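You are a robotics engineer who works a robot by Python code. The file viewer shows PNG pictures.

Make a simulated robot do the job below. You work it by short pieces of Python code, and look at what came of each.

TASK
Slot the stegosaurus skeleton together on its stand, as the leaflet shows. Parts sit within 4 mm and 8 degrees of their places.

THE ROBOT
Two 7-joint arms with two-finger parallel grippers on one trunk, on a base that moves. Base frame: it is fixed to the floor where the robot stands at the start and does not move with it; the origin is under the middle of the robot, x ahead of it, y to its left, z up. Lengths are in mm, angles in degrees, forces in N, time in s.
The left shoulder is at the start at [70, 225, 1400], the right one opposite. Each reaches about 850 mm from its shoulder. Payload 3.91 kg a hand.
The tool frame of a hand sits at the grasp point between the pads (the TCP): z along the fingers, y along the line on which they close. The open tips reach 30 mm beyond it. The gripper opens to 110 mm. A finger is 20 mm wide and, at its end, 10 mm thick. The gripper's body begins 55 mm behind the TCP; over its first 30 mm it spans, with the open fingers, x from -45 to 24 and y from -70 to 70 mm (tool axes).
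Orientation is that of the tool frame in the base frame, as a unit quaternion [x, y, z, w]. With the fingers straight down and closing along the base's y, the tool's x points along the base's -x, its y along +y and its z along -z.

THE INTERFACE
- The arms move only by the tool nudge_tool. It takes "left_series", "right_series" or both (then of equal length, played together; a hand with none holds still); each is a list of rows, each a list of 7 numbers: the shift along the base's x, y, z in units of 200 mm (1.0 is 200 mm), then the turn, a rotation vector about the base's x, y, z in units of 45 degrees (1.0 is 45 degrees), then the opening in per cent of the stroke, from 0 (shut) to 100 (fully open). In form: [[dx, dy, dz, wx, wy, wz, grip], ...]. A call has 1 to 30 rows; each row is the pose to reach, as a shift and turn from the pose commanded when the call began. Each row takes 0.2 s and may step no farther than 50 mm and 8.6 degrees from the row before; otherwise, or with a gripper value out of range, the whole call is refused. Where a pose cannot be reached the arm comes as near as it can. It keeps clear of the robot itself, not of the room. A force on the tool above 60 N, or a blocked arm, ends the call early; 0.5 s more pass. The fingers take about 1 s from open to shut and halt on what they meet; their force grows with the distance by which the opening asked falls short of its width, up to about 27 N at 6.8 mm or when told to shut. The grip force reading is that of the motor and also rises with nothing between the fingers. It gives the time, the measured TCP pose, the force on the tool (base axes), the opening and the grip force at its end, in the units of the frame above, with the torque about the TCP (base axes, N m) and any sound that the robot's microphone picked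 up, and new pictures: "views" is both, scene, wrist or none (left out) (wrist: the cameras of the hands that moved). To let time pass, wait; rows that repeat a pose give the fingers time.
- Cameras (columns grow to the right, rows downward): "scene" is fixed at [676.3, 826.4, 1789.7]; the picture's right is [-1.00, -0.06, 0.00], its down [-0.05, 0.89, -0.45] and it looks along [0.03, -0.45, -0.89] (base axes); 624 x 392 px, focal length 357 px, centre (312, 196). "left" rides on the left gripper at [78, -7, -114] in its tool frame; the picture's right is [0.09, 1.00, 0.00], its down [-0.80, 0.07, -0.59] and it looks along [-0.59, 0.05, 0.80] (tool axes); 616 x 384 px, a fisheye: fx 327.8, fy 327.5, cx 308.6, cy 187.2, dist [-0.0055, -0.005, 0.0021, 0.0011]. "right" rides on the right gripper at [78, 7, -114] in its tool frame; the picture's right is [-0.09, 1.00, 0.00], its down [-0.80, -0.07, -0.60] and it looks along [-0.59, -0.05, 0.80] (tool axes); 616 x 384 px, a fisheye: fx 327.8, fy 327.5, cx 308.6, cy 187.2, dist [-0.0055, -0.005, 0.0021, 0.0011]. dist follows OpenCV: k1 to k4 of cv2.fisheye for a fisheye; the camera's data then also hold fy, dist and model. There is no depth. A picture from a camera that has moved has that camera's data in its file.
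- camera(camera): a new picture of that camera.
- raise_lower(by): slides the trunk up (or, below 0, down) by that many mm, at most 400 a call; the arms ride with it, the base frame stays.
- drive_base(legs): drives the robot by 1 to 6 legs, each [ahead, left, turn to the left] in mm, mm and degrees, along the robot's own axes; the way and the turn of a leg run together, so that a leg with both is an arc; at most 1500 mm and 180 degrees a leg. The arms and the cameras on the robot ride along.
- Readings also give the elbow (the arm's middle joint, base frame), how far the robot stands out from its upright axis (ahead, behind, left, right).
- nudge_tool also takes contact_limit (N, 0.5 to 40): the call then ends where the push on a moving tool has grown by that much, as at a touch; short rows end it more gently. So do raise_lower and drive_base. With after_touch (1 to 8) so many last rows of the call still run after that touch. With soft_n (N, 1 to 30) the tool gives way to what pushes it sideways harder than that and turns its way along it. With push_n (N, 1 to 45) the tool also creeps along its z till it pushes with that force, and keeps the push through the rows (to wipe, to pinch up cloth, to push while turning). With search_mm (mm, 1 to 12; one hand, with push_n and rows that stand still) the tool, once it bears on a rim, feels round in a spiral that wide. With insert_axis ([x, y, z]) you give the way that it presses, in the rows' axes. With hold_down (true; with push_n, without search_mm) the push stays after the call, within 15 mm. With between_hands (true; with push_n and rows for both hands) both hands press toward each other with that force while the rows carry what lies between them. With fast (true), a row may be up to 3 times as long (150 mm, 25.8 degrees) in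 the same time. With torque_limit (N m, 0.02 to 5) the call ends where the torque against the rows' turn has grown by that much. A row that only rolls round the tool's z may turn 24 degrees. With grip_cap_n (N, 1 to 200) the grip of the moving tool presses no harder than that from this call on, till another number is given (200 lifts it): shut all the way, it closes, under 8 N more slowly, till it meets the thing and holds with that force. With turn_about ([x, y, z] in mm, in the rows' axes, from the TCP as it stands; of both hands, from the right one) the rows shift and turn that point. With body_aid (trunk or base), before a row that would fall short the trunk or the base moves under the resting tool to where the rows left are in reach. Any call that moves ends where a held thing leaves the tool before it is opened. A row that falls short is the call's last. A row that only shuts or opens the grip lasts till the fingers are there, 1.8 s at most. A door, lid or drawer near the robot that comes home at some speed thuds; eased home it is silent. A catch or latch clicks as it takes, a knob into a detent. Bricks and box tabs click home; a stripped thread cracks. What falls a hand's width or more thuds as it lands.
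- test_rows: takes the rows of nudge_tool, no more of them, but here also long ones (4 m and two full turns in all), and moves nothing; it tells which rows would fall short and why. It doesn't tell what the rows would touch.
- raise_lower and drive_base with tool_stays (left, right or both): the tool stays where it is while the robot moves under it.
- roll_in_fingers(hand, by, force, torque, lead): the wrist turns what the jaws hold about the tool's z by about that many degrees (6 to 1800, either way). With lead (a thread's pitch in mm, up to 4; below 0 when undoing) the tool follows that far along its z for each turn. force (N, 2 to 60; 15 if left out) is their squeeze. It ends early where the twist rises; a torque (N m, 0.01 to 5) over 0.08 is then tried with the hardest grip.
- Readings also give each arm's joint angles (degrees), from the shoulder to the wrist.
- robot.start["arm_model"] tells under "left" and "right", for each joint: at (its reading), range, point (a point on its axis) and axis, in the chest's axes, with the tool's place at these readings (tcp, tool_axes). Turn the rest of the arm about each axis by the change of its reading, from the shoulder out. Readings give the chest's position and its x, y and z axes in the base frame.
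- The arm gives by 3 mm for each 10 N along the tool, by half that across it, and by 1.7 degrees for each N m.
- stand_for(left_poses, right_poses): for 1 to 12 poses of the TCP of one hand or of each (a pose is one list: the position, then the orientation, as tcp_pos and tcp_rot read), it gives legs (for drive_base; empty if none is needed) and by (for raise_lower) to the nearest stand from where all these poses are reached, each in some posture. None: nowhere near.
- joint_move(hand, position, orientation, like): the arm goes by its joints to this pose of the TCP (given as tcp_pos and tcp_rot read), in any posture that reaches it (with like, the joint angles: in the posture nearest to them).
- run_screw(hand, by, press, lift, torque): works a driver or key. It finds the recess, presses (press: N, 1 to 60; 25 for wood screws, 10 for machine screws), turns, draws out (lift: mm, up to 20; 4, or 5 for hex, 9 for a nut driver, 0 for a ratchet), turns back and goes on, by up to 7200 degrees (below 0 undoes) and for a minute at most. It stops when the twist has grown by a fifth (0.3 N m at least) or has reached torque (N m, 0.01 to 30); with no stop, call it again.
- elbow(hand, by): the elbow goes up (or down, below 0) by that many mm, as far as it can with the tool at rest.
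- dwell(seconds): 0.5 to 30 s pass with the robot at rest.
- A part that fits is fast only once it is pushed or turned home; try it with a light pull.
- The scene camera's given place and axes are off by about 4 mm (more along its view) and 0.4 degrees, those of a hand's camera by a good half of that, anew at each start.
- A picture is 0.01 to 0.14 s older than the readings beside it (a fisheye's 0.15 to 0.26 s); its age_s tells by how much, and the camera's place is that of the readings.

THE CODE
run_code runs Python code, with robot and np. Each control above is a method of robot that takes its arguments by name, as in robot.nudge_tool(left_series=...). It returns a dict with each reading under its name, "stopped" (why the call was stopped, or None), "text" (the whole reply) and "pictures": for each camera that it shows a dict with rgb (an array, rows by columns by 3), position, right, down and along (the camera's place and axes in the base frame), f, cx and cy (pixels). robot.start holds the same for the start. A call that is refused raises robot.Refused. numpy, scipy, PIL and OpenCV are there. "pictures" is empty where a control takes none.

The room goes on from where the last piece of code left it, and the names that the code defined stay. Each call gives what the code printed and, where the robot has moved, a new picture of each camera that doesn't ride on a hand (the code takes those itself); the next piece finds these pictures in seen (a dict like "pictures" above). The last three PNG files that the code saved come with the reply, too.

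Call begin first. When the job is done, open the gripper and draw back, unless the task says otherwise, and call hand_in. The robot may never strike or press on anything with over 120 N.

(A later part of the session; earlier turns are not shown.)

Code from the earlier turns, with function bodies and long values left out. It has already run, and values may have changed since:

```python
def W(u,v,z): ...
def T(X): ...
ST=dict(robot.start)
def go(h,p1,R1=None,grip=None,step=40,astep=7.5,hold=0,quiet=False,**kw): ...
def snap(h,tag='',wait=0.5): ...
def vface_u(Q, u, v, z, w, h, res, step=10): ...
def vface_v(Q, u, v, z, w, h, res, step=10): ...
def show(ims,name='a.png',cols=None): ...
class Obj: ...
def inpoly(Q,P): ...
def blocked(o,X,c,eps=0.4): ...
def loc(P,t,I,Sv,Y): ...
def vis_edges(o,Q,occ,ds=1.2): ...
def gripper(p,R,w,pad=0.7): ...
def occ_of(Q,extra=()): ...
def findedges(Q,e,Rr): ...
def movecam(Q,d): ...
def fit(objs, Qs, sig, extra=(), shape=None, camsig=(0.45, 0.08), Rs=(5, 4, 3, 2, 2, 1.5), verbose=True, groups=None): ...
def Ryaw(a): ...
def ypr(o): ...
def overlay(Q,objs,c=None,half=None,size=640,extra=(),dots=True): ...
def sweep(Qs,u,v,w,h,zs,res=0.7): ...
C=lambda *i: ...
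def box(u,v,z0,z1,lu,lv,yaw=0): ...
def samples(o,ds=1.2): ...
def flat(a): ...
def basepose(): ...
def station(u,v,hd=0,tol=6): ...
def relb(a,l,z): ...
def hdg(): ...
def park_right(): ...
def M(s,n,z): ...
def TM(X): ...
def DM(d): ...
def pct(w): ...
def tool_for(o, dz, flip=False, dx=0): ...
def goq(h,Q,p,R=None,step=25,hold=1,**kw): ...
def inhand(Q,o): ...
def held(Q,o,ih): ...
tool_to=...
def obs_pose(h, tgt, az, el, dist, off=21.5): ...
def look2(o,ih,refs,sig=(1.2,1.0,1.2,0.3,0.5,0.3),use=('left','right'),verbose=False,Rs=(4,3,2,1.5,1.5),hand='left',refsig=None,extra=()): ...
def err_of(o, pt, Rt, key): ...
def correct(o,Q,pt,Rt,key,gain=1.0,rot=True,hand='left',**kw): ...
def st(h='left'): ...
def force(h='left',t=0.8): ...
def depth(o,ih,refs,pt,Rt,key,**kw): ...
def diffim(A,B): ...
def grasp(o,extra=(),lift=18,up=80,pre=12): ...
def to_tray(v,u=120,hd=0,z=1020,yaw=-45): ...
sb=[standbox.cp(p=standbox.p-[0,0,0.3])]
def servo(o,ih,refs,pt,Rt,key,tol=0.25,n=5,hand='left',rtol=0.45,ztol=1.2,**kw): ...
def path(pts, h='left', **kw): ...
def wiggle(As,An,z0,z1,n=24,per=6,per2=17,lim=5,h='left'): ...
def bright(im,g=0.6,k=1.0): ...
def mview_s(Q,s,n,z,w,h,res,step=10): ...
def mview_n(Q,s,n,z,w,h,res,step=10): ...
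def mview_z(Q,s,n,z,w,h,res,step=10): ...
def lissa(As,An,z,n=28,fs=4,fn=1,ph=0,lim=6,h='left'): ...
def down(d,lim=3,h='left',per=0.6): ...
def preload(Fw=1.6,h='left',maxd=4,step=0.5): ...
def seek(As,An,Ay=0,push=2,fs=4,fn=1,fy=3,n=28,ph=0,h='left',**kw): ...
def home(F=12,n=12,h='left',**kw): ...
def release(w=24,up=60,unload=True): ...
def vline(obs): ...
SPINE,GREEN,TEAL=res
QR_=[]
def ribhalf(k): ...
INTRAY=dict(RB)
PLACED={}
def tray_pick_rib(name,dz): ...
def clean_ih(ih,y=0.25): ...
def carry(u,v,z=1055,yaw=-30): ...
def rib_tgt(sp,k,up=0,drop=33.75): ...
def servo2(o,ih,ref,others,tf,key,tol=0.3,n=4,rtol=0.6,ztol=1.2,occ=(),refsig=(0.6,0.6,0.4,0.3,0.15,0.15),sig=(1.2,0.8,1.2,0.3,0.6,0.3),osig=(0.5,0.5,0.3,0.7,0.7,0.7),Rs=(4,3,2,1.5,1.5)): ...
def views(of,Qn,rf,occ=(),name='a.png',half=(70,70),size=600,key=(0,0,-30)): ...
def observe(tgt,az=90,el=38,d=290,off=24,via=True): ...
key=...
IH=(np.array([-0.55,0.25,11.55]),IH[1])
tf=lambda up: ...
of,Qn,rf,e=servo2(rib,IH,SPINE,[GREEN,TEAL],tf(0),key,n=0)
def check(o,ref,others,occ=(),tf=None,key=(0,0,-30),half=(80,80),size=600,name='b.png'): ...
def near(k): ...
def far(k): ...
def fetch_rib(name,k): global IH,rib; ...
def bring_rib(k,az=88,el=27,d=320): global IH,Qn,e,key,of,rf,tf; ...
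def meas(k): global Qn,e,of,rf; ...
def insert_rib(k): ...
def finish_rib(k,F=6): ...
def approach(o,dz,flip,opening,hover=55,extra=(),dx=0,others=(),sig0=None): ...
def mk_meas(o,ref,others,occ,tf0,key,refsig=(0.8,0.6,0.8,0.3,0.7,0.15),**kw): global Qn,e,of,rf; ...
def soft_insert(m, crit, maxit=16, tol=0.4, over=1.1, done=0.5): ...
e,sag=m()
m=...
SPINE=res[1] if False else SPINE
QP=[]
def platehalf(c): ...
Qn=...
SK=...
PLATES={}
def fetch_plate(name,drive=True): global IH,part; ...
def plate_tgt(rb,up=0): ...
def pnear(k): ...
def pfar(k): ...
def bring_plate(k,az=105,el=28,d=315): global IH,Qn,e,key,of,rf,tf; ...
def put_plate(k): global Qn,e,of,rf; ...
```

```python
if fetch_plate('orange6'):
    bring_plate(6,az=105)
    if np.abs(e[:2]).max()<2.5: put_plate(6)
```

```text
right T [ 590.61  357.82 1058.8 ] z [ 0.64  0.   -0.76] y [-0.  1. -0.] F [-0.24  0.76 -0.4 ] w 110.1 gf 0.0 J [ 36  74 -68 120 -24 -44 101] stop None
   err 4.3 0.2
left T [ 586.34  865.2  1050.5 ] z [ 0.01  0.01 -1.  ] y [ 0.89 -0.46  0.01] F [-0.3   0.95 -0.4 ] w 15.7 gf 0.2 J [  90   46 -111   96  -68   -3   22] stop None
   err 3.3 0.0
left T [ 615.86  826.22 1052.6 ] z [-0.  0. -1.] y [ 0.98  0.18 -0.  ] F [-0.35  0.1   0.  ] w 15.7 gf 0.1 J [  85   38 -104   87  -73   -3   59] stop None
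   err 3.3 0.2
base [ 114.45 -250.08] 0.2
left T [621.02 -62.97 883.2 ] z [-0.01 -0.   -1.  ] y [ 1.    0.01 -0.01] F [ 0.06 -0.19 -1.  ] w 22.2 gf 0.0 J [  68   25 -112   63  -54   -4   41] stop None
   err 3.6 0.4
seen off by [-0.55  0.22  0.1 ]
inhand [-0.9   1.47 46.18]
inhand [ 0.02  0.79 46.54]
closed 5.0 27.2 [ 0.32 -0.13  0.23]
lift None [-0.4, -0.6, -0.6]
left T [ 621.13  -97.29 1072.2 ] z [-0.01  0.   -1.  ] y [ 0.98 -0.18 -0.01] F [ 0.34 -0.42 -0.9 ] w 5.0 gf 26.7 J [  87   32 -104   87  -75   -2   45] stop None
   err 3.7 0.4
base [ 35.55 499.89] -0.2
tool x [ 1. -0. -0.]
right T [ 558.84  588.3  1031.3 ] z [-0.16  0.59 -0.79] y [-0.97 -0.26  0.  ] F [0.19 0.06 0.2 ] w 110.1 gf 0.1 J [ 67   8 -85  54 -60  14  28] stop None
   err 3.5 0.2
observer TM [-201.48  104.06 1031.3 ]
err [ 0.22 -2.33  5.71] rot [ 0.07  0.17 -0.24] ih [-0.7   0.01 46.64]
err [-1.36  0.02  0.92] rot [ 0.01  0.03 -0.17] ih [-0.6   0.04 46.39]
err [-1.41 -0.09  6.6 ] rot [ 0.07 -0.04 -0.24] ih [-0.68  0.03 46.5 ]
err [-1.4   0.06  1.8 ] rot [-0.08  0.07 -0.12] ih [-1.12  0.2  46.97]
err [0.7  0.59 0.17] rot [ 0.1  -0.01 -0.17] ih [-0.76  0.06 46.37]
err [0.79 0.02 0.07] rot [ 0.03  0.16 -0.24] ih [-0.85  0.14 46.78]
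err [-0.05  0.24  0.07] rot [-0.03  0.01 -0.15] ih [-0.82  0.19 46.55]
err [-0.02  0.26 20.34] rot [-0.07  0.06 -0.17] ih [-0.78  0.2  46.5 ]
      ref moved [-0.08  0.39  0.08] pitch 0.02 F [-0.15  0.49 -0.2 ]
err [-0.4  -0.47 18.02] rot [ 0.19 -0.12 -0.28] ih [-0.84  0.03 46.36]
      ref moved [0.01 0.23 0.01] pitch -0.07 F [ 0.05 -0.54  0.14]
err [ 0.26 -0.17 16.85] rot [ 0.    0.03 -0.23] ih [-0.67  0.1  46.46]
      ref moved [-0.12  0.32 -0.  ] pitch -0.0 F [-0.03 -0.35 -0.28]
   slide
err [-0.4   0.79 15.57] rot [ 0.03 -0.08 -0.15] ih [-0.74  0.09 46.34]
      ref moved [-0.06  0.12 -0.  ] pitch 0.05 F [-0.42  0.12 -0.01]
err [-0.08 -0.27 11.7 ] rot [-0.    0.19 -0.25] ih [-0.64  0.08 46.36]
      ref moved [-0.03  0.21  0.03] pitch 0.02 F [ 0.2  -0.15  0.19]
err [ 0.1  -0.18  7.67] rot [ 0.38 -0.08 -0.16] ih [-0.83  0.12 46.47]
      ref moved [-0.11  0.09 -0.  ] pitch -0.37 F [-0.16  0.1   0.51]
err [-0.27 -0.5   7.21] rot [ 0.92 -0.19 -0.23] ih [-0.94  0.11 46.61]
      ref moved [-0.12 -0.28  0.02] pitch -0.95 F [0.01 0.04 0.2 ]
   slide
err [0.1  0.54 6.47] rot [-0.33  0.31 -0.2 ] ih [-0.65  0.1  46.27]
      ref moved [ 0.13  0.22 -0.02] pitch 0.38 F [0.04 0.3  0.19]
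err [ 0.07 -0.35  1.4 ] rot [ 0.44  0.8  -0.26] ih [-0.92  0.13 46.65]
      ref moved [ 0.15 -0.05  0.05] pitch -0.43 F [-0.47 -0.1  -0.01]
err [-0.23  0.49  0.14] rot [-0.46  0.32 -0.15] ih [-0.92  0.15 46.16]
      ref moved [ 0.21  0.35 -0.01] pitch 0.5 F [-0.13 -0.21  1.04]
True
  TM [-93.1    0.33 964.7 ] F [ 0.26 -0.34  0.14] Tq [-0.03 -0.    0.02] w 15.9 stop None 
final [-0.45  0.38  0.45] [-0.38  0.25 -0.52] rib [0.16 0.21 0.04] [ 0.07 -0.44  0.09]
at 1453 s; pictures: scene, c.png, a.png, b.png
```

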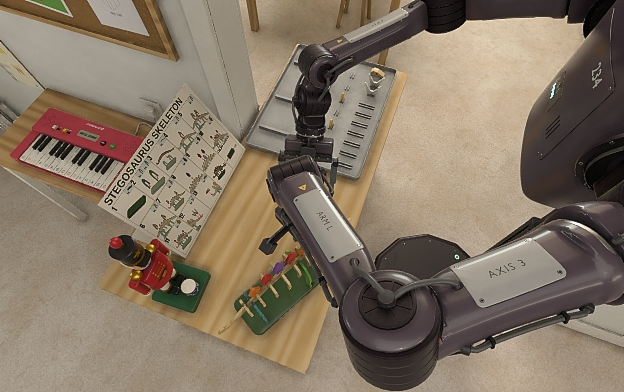

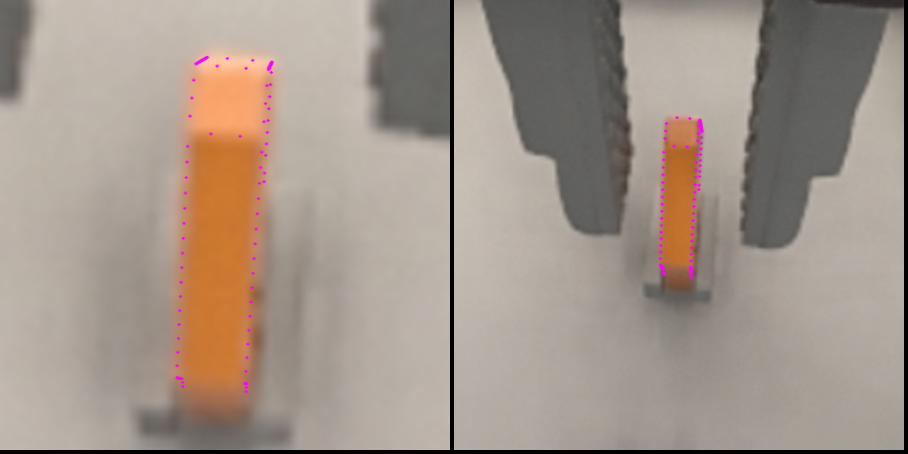

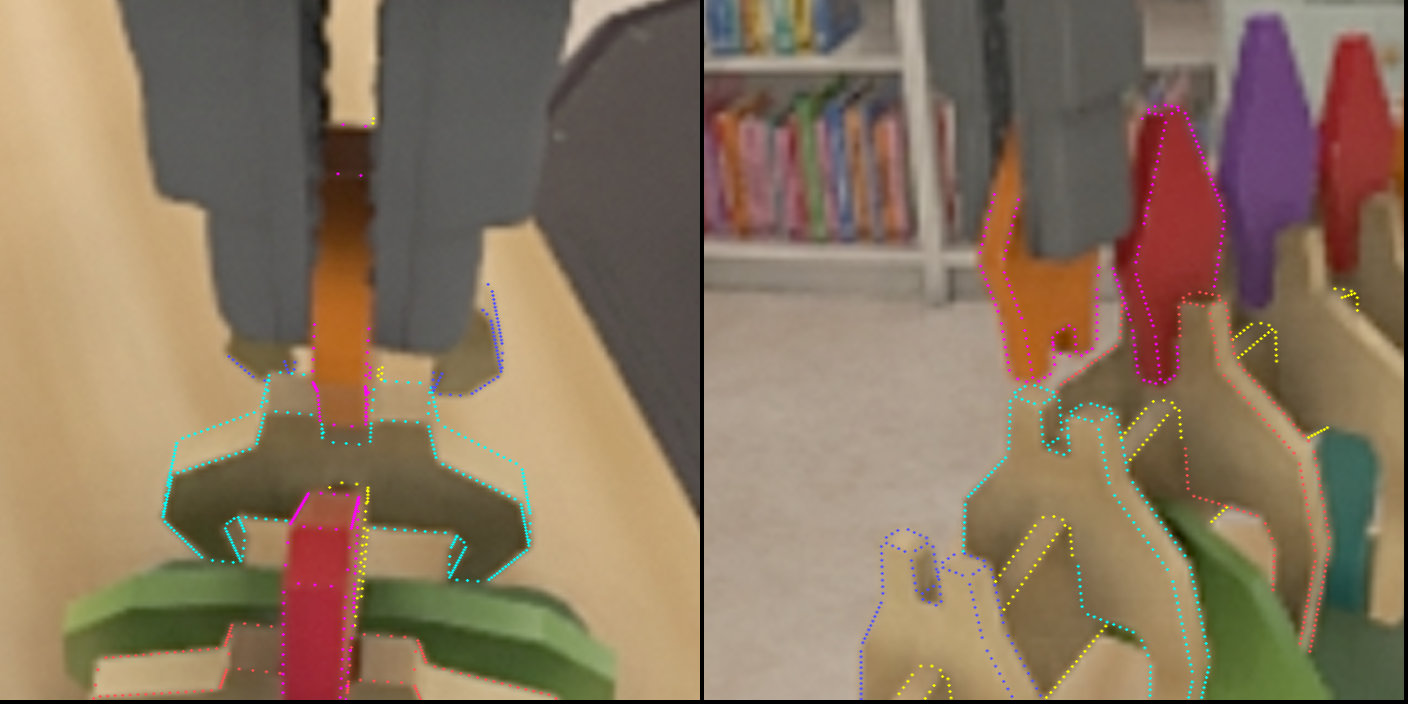

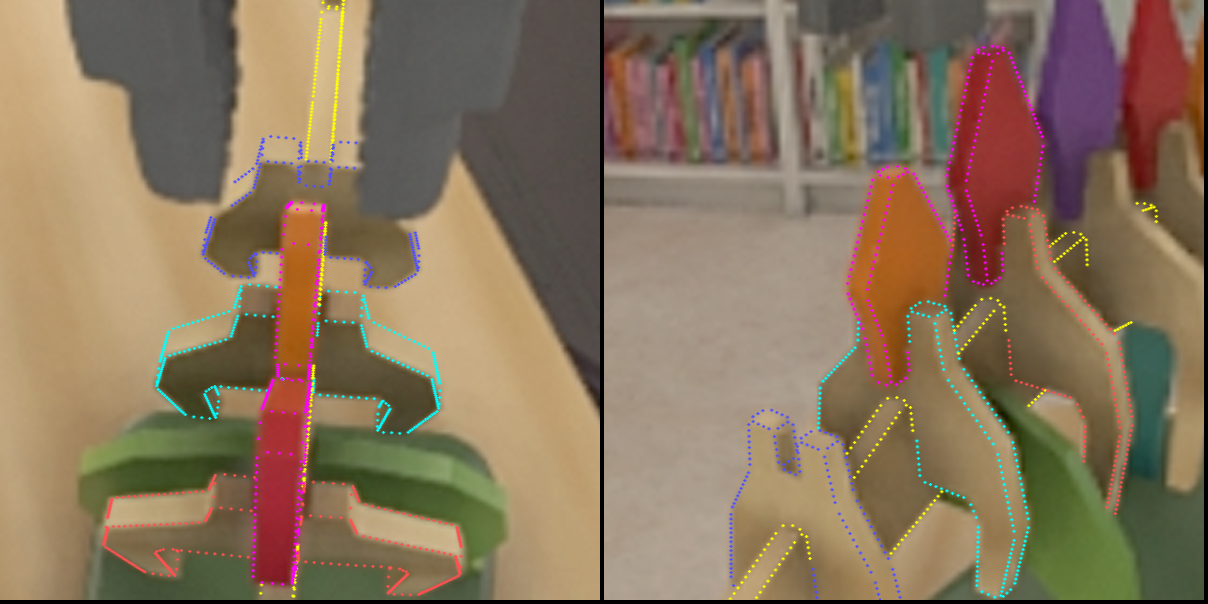

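```python
_carry=carry
DV=30
def carry(u,v,**k): _carry(u,v+DV,**k)
if fetch_plate('yellow2'):
    bring_plate(1,az=112)
    if np.abs(e[:2]).max()<2.5: put_plate(1)
DV=0
```

```text
right T [ 514.75  231.13 1059.3 ] z [ 0.64 -0.   -0.77] y [ 0.  1. -0.] F [0.38 0.12 0.4 ] w 110.1 gf 0.1 J [ 33  73 -64 120 -25 -46 101] stop None
   err 3.0 0.1
base [118.62  13.59] 0.4
left T [615.19 202.92 841.8 ] z [-0.  0. -1.] y [ 1.    0.01 -0.  ] F [ 0.57  0.18 -0.2 ] w 21.8 gf 0.0 J [  64   21 -113   55  -50   -3   38] stop None
   err 3.1 0.2
seen off by [-0.02 -0.99  0.06]
inhand [-0.26 -0.31 42.34]
inhand [ 0.16 -0.63 42.63]
inhand [-0.86 -0.56 43.87]
inhand [-0.08  0.16 44.17]
closed 4.8 27.7 [-0.29  0.31 -0.17]
lift None [0.2, -0.3, -0.8]
left T [ 628.66  163.02 1069.9 ] z [-0. -0. -1.] y [ 0.98 -0.17 -0.  ] F [-0.1  -0.03  0.  ] w 4.8 gf 26.4 J [  91   30 -109   87  -72    2   46] stop None
   err 4.4 0.1
base [112.21 695.64] 0.0
tool x [1. 0. 0.]
left T [ 605.28  900.22 1075.5 ] z [ 0. -0. -1.] y [ 0.89 -0.46  0.  ] F [ 0.01  0.32 -0.3 ] w 4.8 gf 26.9 J [  94   41 -112   95  -70    1   26] stop None
   err 3.6 0.3
observer TM [   5.23  112.78 1008.6 ]
err [ 1.19 -3.15  5.44] rot [-0.31 -0.21 -0.5 ] ih [ 0.33  0.31 43.96]
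err [-1.56  0.54  0.58] rot [-0.11  0.02 -0.33] ih [ 0.4   0.31 44.19]
err [-1.28  0.38  6.1 ] rot [-0.11  0.3  -0.35] ih [ 0.52  0.3  44.23]
err [0.17 0.58 0.72] rot [-0.25  0.   -0.33] ih [ 0.29  0.3  44.33]
err [ 0.17  0.65 -0.32] rot [-0.17  0.18 -0.51] ih [ 0.45  0.23 44.26]
err [ 0.04  0.06 -0.24] rot [-0.22  0.22 -0.52] ih [ 0.6   0.23 43.85]
err [ 0.05  0.09 20.04] rot [-0.22  0.19 -0.53] ih [ 0.59  0.24 43.92]
      ref moved [ 0.05 -0.2   0.01] pitch -0.01 F [ 0.23 -0.24 -0.01]
err [-0.83  0.21 18.86] rot [-0.05  0.23 -0.33] ih [ 0.72  0.25 43.68]
      ref moved [ 0.06 -0.01  0.03] pitch -0.11 F [ 0.09 -0.16  0.08]
err [ 0.15 -1.24 16.8 ] rot [-0.06  0.16 -0.33] ih [ 0.59  0.22 43.87]
      ref moved [-0.06  0.12  0.11] pitch -0.08 F [-0.14  0.13  0.22]
   slide
err [-0.36  0.69 15.18] rot [ 0.03  0.21 -0.41] ih [ 0.73  0.22 43.6 ]
      ref moved [-0.06  0.12  0.15] pitch -0.18 F [ 0.09 -0.18 -0.12]
err [-0.4  -0.36 11.12] rot [ 0.72 -0.22 -0.48] ih [ 0.48  0.23 43.93]
      ref moved [-0.16 -0.25  0.12] pitch -0.86 F [-0.74 -0.03 -0.15]
err [0.15 0.27 9.13] rot [ 0.31  0.16 -0.42] ih [ 0.55  0.17 44.01]
      ref moved [-0.03 -0.05  0.24] pitch -0.33 F [0.17 0.26 0.05]
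   slide
err [ 0.02 -0.45  8.78] rot [ 0.24  0.11 -0.75] ih [ 0.72  0.13 44.07]
      ref moved [-0.22 -0.04  0.17] pitch -0.26 F [-0.04  0.32  0.12]
err [-0.22  0.01  6.43] rot [ 0.13 -1.1  -0.71] ih [ 0.73  0.18 43.66]
      ref moved [-0.61 -0.02  0.17] pitch -0.22 F [-0.3  -0.    0.26]
err [ 0.08 -0.09  0.8 ] rot [ 0.33 -0.65 -0.47] ih [ 0.67  0.17 43.96]
      ref moved [-0.46 -0.23  0.28] pitch -0.39 F [ 0.27 -0.04  0.  ]
err [0.09 0.49 0.38] rot [-0.24  0.07 -0.34] ih [ 0.71  0.19 43.85]
      ref moved [-0.09 -0.01  0.14] pitch 0.11 F [ 0.09 -0.35  0.23]
True
  TM [ 94.14  -0.53 942.5 ] F [-0.17 -0.   -0.14] Tq [ 0.01 -0.01  0.01] w 16.1 stop None 
final [0.05 0.07 0.58] [ 0.81  0.37 -0.41] rib [ 0.26 -0.11  0.02] [-0.5   0.03 -0.27]
at 1539 s; pictures: scene, c.png, a.png, b.png
```

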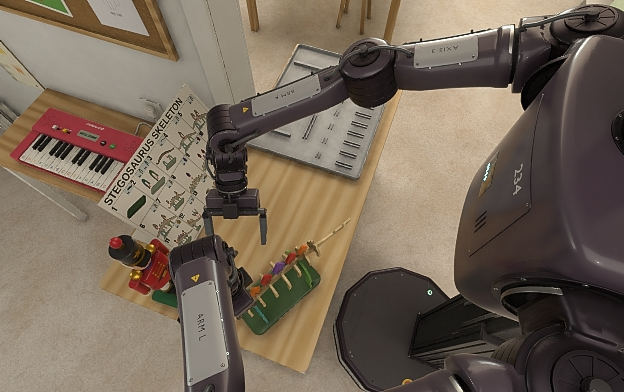

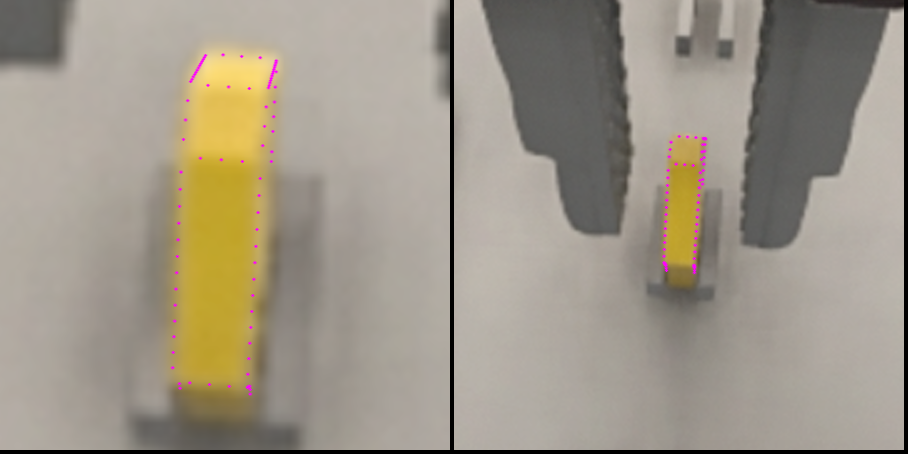

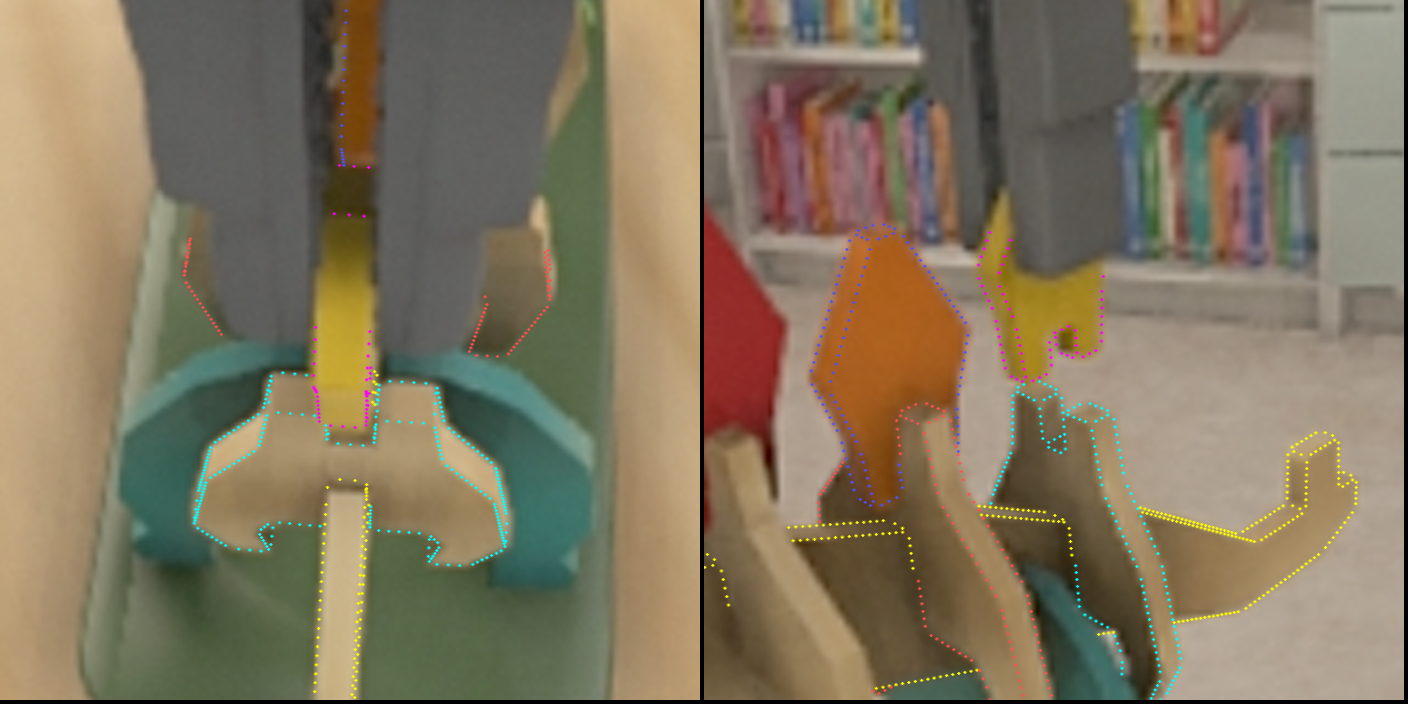

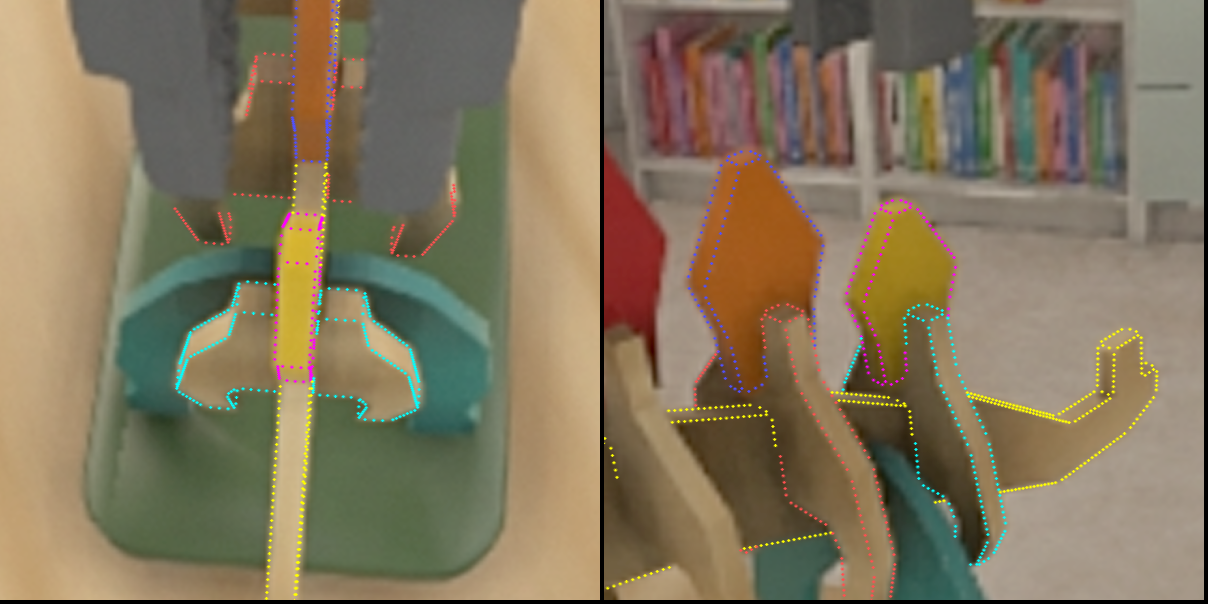

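```python
soft_insert.__defaults__=(18,0.4,1.1,1.0)
if fetch_plate('yellow4'):
    bring_plate(7,az=105)
    if np.abs(e[:2]).max()<2.5: put_plate(7)
```

```text
right T [ 589.74  428.88 1056.9 ] z [ 0.65 -0.   -0.76] y [-0.  1. -0.] F [ 0.44 -0.39 -0.5 ] w 110.1 gf 0.1 J [ 25  73 -58 121 -23 -46  97] stop None
   err 5.1 0.3
left T [ 601.56  899.06 1049.1 ] z [ 0.  0. -1.] y [ 0.88 -0.47  0.  ] F [-0.48 -0.15 -0.5 ] w 16.1 gf 0.1 J [  88   41 -110   93  -69   -3   24] stop None
   err 3.2 0.0
base [ 114.14 -120.3 ] 0.7
left T [621.41  68.6  879.  ] z [-0.    0.01 -1.  ] y [ 1.    0.02 -0.  ] F [-0.76 -0.24 -0.7 ] w 21.8 gf 0.0 J [  69   23 -114   61  -52   -3   42] stop None
   err 5.2 0.4
seen off by [-0.12  0.2   0.08]
inhand [-0.47  0.95 42.27]
inhand [-0.04  1.06 43.87]
inhand [-0.51 -0.22 43.38]
closed 5.3 27.5 [-0.07 -0.33  0.18]
lift None [0.6, -0.5, -0.4]
base [ 21.72 463.95] -0.1
tool x [ 1.   -0.01 -0.  ]
observer TM [-238.68  105.43 1016.5 ]
err [ 2.55 -0.37  3.45] rot [-0.15  0.46  0.1 ] ih [-0.12  0.25 43.69]
err [-1.86 -0.25  1.39] rot [-0.15  0.5   0.18] ih [ 0.2   0.13 43.32]
err [-1.79 -0.25  7.14] rot [-0.24  0.47  0.18] ih [ 0.19  0.15 43.34]
err [-0.81  0.02  0.16] rot [-0.12  0.51  0.1 ] ih [ 0.12  0.24 43.37]
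err [0.22 0.18 1.25] rot [-0.1   0.53  0.13] ih [ 0.25  0.3  43.21]
err [0.08 0.81 0.31] rot [-0.28  0.62  0.08] ih [ 0.16  0.32 43.5 ]
err [0.55 0.3  0.16] rot [-0.18  0.52  0.21] ih [ 0.03  0.35 43.6 ]
err [ 0.49  0.35 20.5 ] rot [-0.19  0.46  0.16] ih [ 0.03  0.36 43.54]
      ref moved [-0.09  0.21  0.17] pitch -0.07 F [ 0.21 -0.32 -0.15]
err [ 0.67 -0.2  19.01] rot [-0.3   0.57  0.09] ih [ 0.07  0.28 43.65]
      ref moved [-0.15  0.16  0.09] pitch -0.02 F [-0.07  0.04 -0.12]
err [-0.5   0.25 15.42] rot [-0.3   0.61  0.18] ih [ 0.3   0.33 43.24]
      ref moved [-0.06  0.25  0.07] pitch -0.04 F [0.09 0.18 0.29]
err [-0.79  0.06 10.97] rot [-0.16  0.6  -0.01] ih [ 0.12  0.26 43.32]
      ref moved [-0.21  0.09  0.01] pitch -0.04 F [-0.18  0.12 -0.02]
err [0.3  0.75 8.65] rot [-1.42  0.7   0.26] ih [ 0.29  0.15 43.18]
      ref moved [0.15 0.68 0.02] pitch 1.3 F [ 0.11 -0.35 -0.04]
err [-0.21 -0.13  5.86] rot [-0.06  0.02  0.01] ih [ 0.25  0.18 43.31]
      ref moved [-0.26  0.06 -0.05] pitch -0.08 F [0.41 0.16 0.24]
err [-0.3   0.56  1.05] rot [-0.52  0.46  0.01] ih [ 0.06  0.23 43.37]
      ref moved [0.04 0.42 0.07] pitch 0.36 F [-0.31 -0.09  0.11]
err [-0.59  0.39 -0.14] rot [0.31 0.18 0.15] ih [-0.19  0.2  43.71]
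      ref moved [-0.16  0.22 -0.48] pitch -0.44 F [-0.39  0.08  0.95]
True
  TM [-133.76    0.47  949.2 ] F [-0.31 -0.24  0.4 ] Tq [ 0.01 -0.01  0.04] w 16.0 stop None 
final [-0.44  0.45  0.54] [-0.49 -0.12 -0.08] rib [ 0.61  0.05 -0.03] [ 0.18 -0.22  0.24]
at 1619 s; pictures: scene, c.png, a.png, b.png
```

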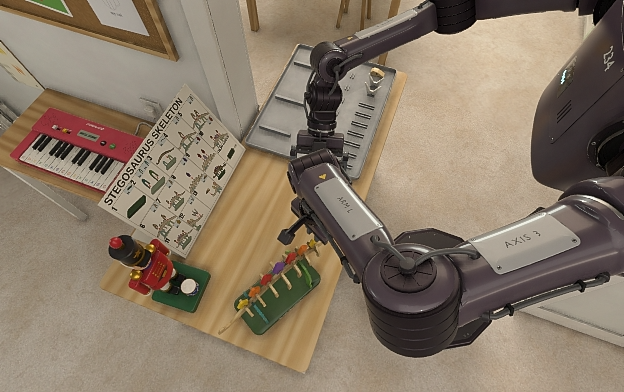

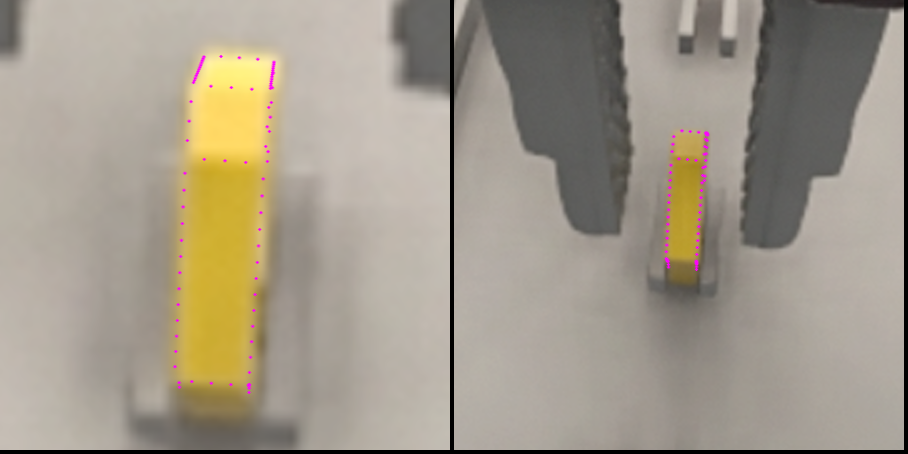

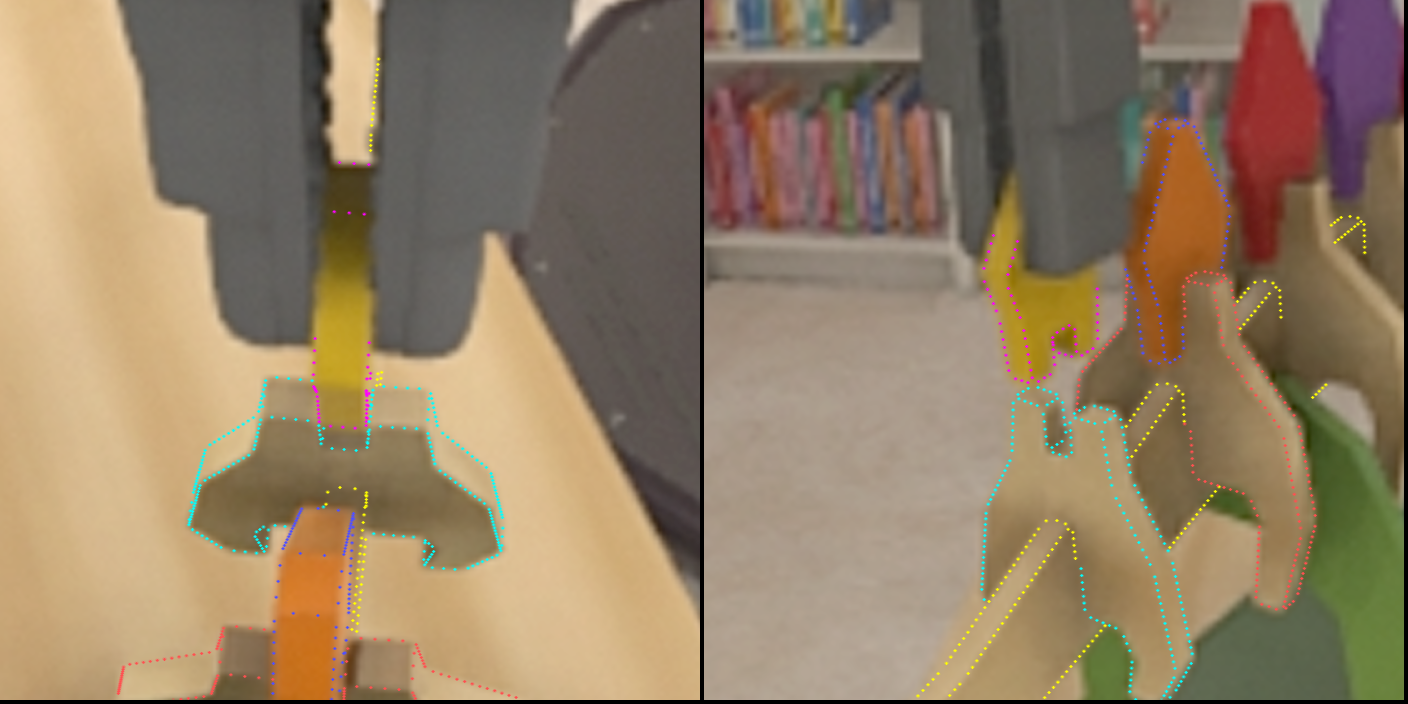

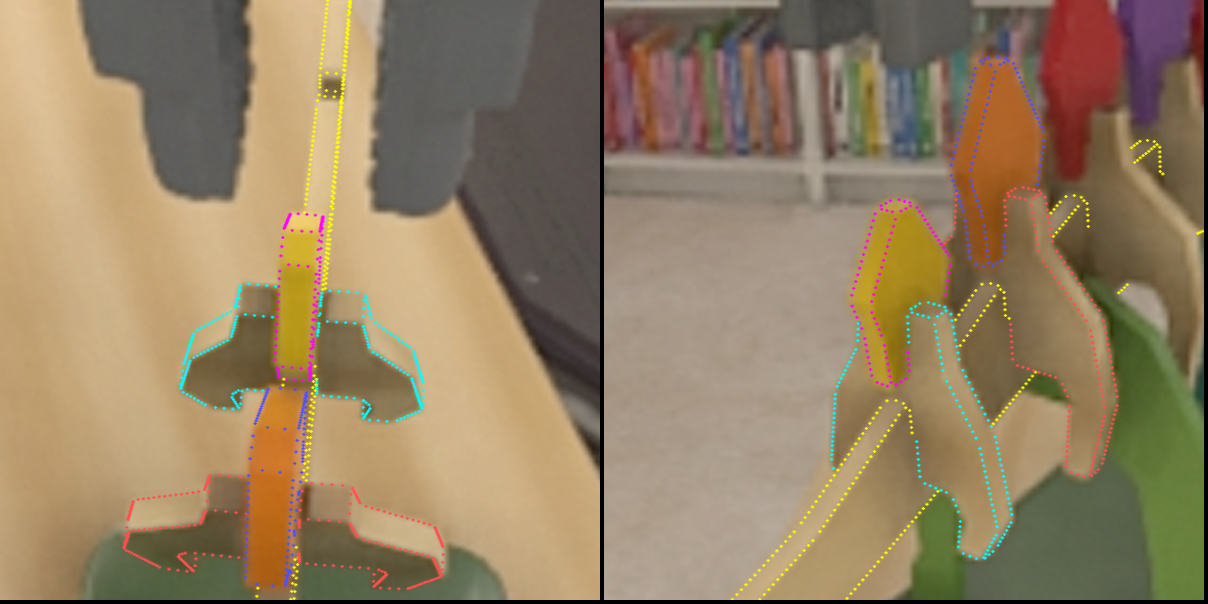

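```python
s0=INTRAY['spike0']; s1=s0.cp(name='spike1',p=W(525.3,-40.6,756.45))
srails=[box(T(o.p)[0],T(o.p)[1],740,754.5,27,14) for o in (s0,s1)]
Qs=[QP[7],QP[3],QP[4],QP[2],QR_[3],QR_[4],QR_[6]]
K2,Qk=fit([s0,s1],Qs,{o.name:[1,1,0.5,0.2,0.2,0.3] for o in SK},extra=srails,Rs=(3,3,2,1.5))
INTRAY['spike0'],INTRAY['spike1']=K2
SPK={}
def fetch_spike(name):
    global part,IH
    o=INTRAY[name]; v=T(o.p)[1]
    to_tray(v-190,u=35,z=1050,yaw=-20)
    others=[x for k,x in INTRAY.items() if k!=name]
    dz=15+30
    g=approach(o,dz,False,22,hover=45,extra=srails,others=others,dx=17)
    if g is None or abs(g[1][0][1])>1.1 or abs(g[1][0][0]-17)>2.5 or abs(g[1][0][2]-dz)>2: print('CHECK'); return False
    part=INTRAY.pop(name); IH=clean_ih(g[1])
    return grasp(part,up=100) and ST['left_grip_width']>4.3
TSIG=(0.8,0.8,0.8,0.4,0.5,0.3)
def snear(): return [PLACED[7],PLATES[7]]+list(SPK.values())
def sfar(): return [GREEN,TEAL]+[o for j,o in PLACED.items() if j!=7]+[o for j,o in PLATES.items() if j!=7]
def bring_spike(k,az=84,el=27,d=320):
    global of,Qn,rf,e,IH,tf,key
    pt,Rt=rib_tgt(SPINE,k,drop=0); u,v,_=T(pt)
    carry(u-465,v-235,z=1055,yaw=-30)
    p,R=tool_to(pt+[0,0,34],Rt,IH)
    go('left',[p[0],p[1],1055],R,quiet=True); go('left',p+[0,0,45],R,quiet=True); r=go('left',p,R,step=6,hold=2,contact_limit=2.5,quiet=True)
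    observe(pt+[0,0,10],az=az,el=el,d=d)
    key=np.array([0,0,-4.]); tf=lambda up:(lambda sp:rib_tgt(sp,k,up,drop=0))
    of,Qn,rf,e=servo2(part,IH,SPINE,snear(),tf(27),key,n=1,occ=sfar(),tol=0.8,refsig=TSIG,rtol=0.9)
    IH=inhand(Qn[0],of)
    views(of,Qn,rf,sfar(),'a.png',half=(80,60),size=700,key=(0,0,0))
if fetch_spike('spike0'): bring_spike(9)
```

```text
fit n 3214 rms 0.24 cam moves [0.6 0.4 0.6 0.5 0.1 0.6 0.3]
   spike0 T [524.89   5.27 756.31] ypr [ 0.5   0.07 -0.06] d [-0.02 -0.03 -0.14  0.03  0.02  0.03] sd [0.21 0.22 0.21 0.1  0.1  0.11] t 5.85
   spike1 T [525.26 -40.57 756.39] ypr [ 0.38  0.13 -0.01] d [-0.04  0.03 -0.06  0.09  0.08 -0.09] sd [0.22 0.24 0.23 0.12 0.11 0.13] t 5.85
left T [ 532.64  666.02 1051.4 ] z [ 0.  0. -1.] y [0.33 0.94 0.  ] F [0.07 0.13 0.5 ] w 16.0 gf 0.0 J [  82   39 -100   85  -74   -5  116] stop None
   err 3.3 0.5
base [  34.7 -181.7] 0.0
left T [539.28   8.45 886.  ] z [-0.01  0.   -1.  ] y [-0.  1.  0.] F [ 0.22 -0.04  0.  ] w 22.0 gf 0.0 J [  63   27 -102   62  -57  -10  125] stop None
   err 4.0 0.5
left T [543.81   2.32 844.9 ] z [ 0. -0. -1.] y [-0.01  1.   -0.  ] F [ 0.35 -0.1  -0.1 ] w 22.0 gf 0.0 J [  59   21 -103   50  -53   -8  121] stop None
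   err 3.9 0.4
seen off by [-0.57 -0.72  0.03]
inhand [18.52  0.24 46.67]
inhand [18.11  0.97 44.95]
inhand [16.65  0.02 45.33]
closed 5.3 26.9 [ 0.04 -0.24  0.14]
lift None [0.4, 0.3, 0.3]
left T [ 543.14  -34.86 1055.5 ] z [ 0. -0. -1.] y [0.5  0.87 0.  ] F [-0.98 -0.2  -0.6 ] w 5.3 gf 26.6 J [  83   32 -101   85  -75   -5  113] stop None
   err 3.6 0.2
base [-17.17 364.17] -0.1
left T [459.87 594.97 974.4 ] z [ 0.01  0.   -1.  ] y [0.46 0.89 0.01] F [ 0.67  0.52 -0.3 ] w 5.3 gf 26.7 J [  74   43 -104   86  -63  -11  105] stop None
   err 3.4 0.4
right T [437.4  445.53 970.8 ] z [ 0.07  0.63 -0.77] y [-0.99  0.1  -0.  ] F [ 0.2   0.38 -0.4 ] w 110.1 gf 0.1 J [ 45  21 -76  79 -44 -11  39] stop None
   err 4.8 0.4
observer TM [-384.12   61.95  970.8 ]
err [ 0.84 -1.07  6.98] rot [ 0.11 -0.07 -0.22] ih [17.18  0.08 45.68]
err [-0.93 -0.02  0.74] rot [ 0.09 -0.08 -0.24] ih [17.02  0.04 46.02]
at 1666 s; pictures: scene, c.png, a.png
```

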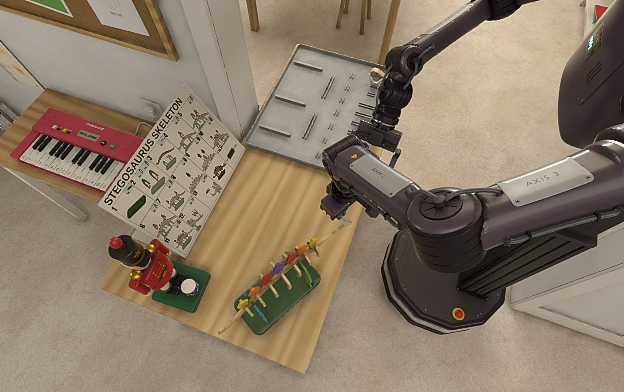

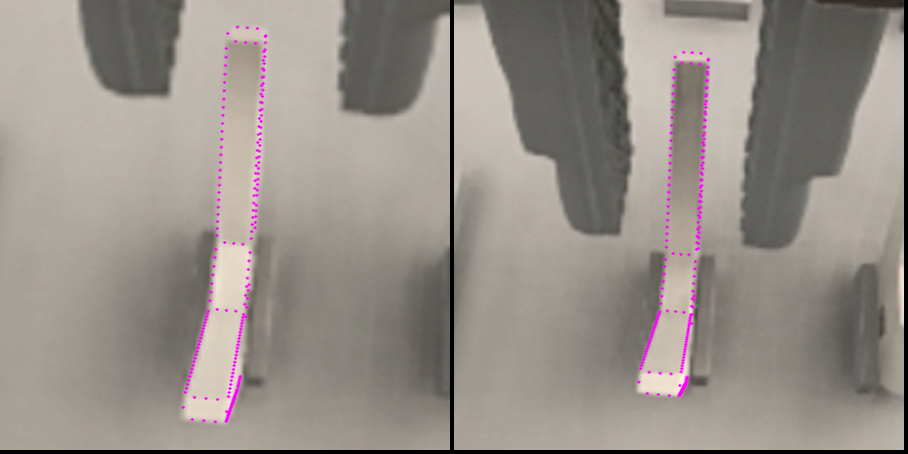

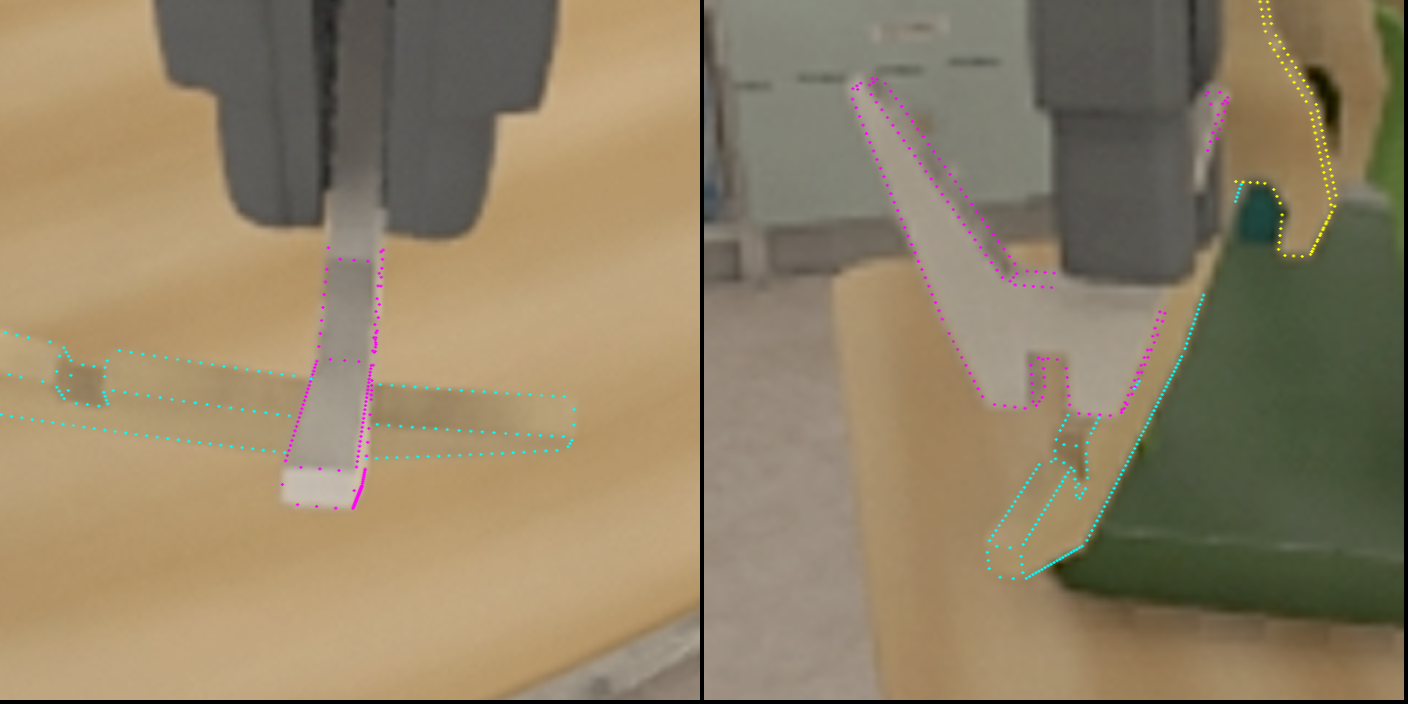

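```python
pt,Rt=rib_tgt(SPINE,9,drop=0); Qold=Qn
observe(pt+[0,0,10],az=70,el=22,d=290)
of,Qn,rf,e=servo2(part,IH,SPINE,snear(),tf(27),key,n=0,occ=sfar(),tol=0.8,refsig=TSIG,rtol=0.9)
res,Q2=fit([of],[Qn[1],Qold[1]],{of.name:[0.1,0.1,0.1,0.05,0.1,0.05]},extra=sfar()+rf,shape={of.name:(0.5,0.05)},Rs=(2,2,1.5))
print(res[0].half.round(2).tolist())
show([overlay(Qn[1],[of]+rf,c=of.w([0,0,-5]),half=55,size=700,extra=sfar()+sb),overlay(Qn[1],[of]+rf,c=of.w([0,0,-5]),half=55,size=700,extra=sfar()+sb,dots=False)],'a.png')
```

```text
observer TM [-373.4    25.45  940.7 ]
err [-0.75 -0.03  0.73] rot [ 0.11 -0.   -0.11] ih [17.12  0.04 45.65]
fit n 425 rms 0.26 cam moves [0.  0.1]
   spike0 T [448.15 598.41 878.53] ypr [-27.17   0.24  -0.09] d [-0. -0.  0. -0. -0.  0.] sd [0.1  0.1  0.1  0.05 0.09 0.05] t 5.85
[[6.06, 12.71], [27.69, 45.38], [30.91, 44.54], [17.62, 4.04], [11.38, -10.25], [3.39, -10.35], [3.3, 0.18]]
at 1668 s; pictures: scene, a.png
```

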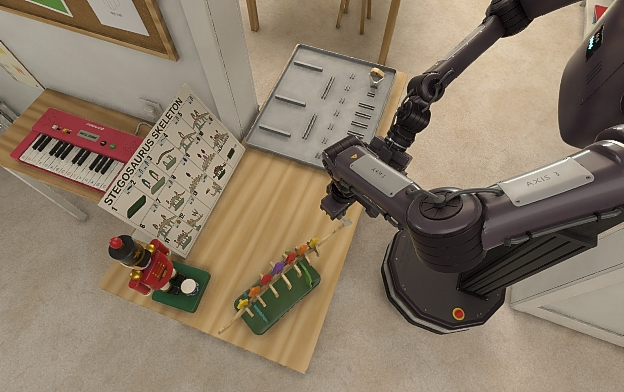

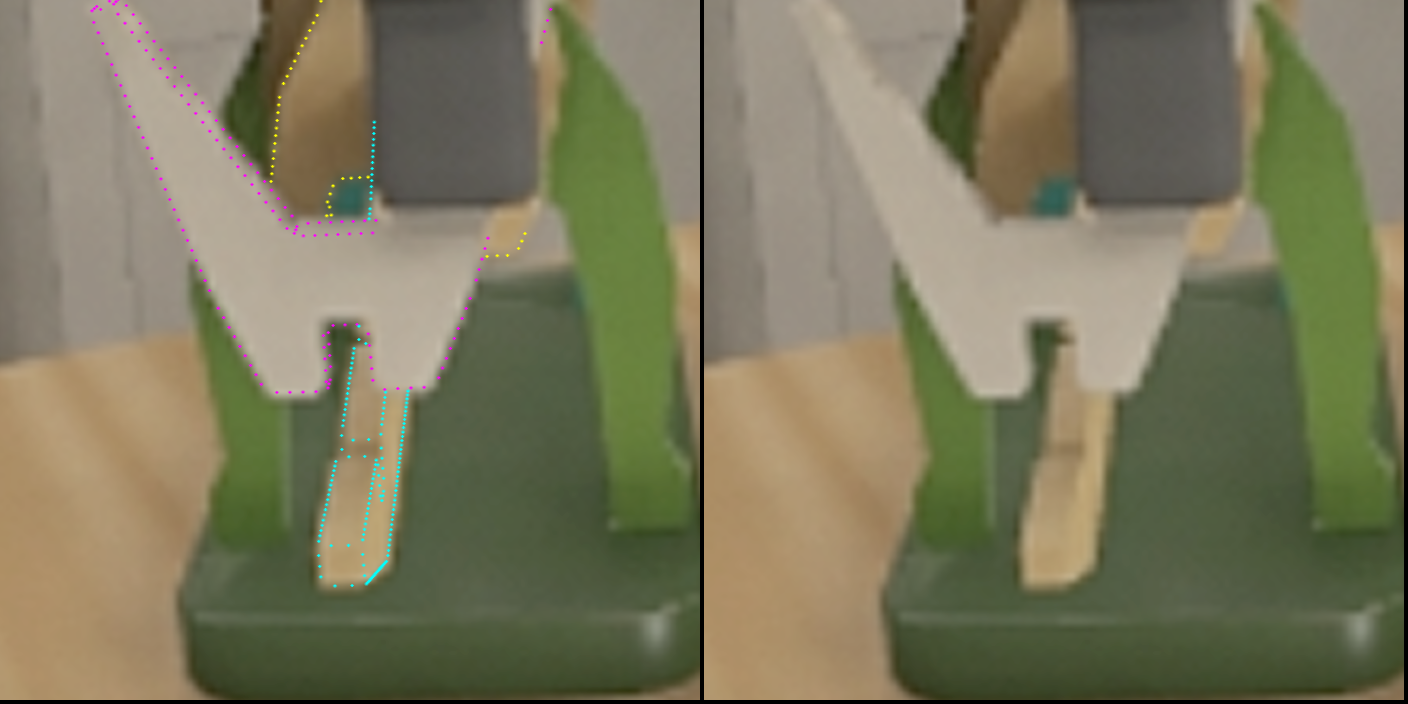

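```python
part.half=res[0].half.copy(); INTRAY['spike1'].half=res[0].half.copy(); IH=inhand(Qn[0],of)
CS=[(18,'sn'),(10.4,'n'),(7.6,'s')]
def put_spike(k):
    global of,Qn,rf,e,m
    of,Qn,rf,e=servo2(part,IH,SPINE,snear(),tf(21.3),key,n=5,occ=sfar(),tol=0.35,refsig=TSIG,rtol=0.9)
    m=mk_meas(part,SPINE,snear(),sfar(),tf(0),key,refsig=TSIG)
    okk=soft_insert(m,CS,done=0.9); print(okk)
    views(of,Qn,rf,sfar(),'b.png',half=(80,60),size=700,key=(0,0,0))
    return okk
okk=put_spike(9)
```

```text
err [-0.62 -0.05  6.43] rot [ 0.2  -0.01 -0.05] ih [17.15  0.02 45.65]
err [-0.1   0.1   0.44] rot [ 0.23 -0.04 -0.12] ih [17.05  0.05 46.16]
err [ 0.03 -0.   21.81] rot [ 0.3  -0.02 -0.11] ih [17.16  0.02 45.91]
      ref moved [-0.8   1.64  0.61] pitch -0.28 F [ 0.03  0.1  -0.15]
err [-0.5   0.32 17.99] rot [ 0.43  0.   -0.03] ih [17.19  0.11 46.08]
      ref moved [-0.47  1.61  0.37] pitch -0.32 F [-0.08  0.03  0.23]
err [-0.79  0.61 18.12] rot [ 0.35 -0.04 -0.06] ih [17.14  0.09 46.18]
      ref moved [-0.73  1.56  0.41] pitch -0.34 F [ 0.12 -0.16  0.21]
   slide
err [ 0.58 -0.31 16.8 ] rot [ 0.31 -0.02  0.01] ih [17.2   0.03 45.96]
      ref moved [-0.46  1.63  0.4 ] pitch -0.31 F [-0.16  0.01 -0.08]
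err [ 0.49  1.17 12.4 ] rot [ 0.25 -0.07  0.02] ih [17.13  0.06 45.95]
      ref moved [-0.59  1.32  0.28] pitch -0.36 F [0.35 0.13 0.07]
err [ 0.09 -0.69 10.29] rot [ 0.21 -0.12  0.02] ih [17.12  0.04 45.91]
      ref moved [-0.59  1.29  0.44] pitch -0.4 F [0.2  0.14 0.33]
   slide
err [0.03 0.12 8.29] rot [-0.17 -0.04  0.15] ih [17.18  0.05 45.73]
      ref moved [-0.37  0.77  0.68] pitch -0.32 F [-0.11  0.25 -0.06]
err [0.16 0.52 6.24] rot [0.21 0.02 0.1 ] ih [17.15  0.07 45.75]
      ref moved [-0.44  1.34  0.91] pitch -0.3 F [ 0.09  0.33 -0.03]
err [0.22 0.07 0.93] rot [-0.29 -0.06  0.18] ih [17.16  0.12 45.82]
      ref moved [-0.58  0.54  0.68] pitch -0.33 F [-0.28  0.3  -0.09]
err [ 0.08 -0.01  1.  ] rot [-0.02 -0.08  0.17] ih [17.12  0.13 45.97]
      ref moved [-0.78  0.76  0.54] pitch -0.35 F [0.15 0.17 0.07]
err [ 0.22  0.29 -0.2 ] rot [ 0.33 -0.11  0.24] ih [17.26  0.13 45.91]
      ref moved [-0.39  0.94  0.13] pitch -0.47 F [0.12 0.02 0.38]
True
at 1698 s; pictures: scene, b.png
```

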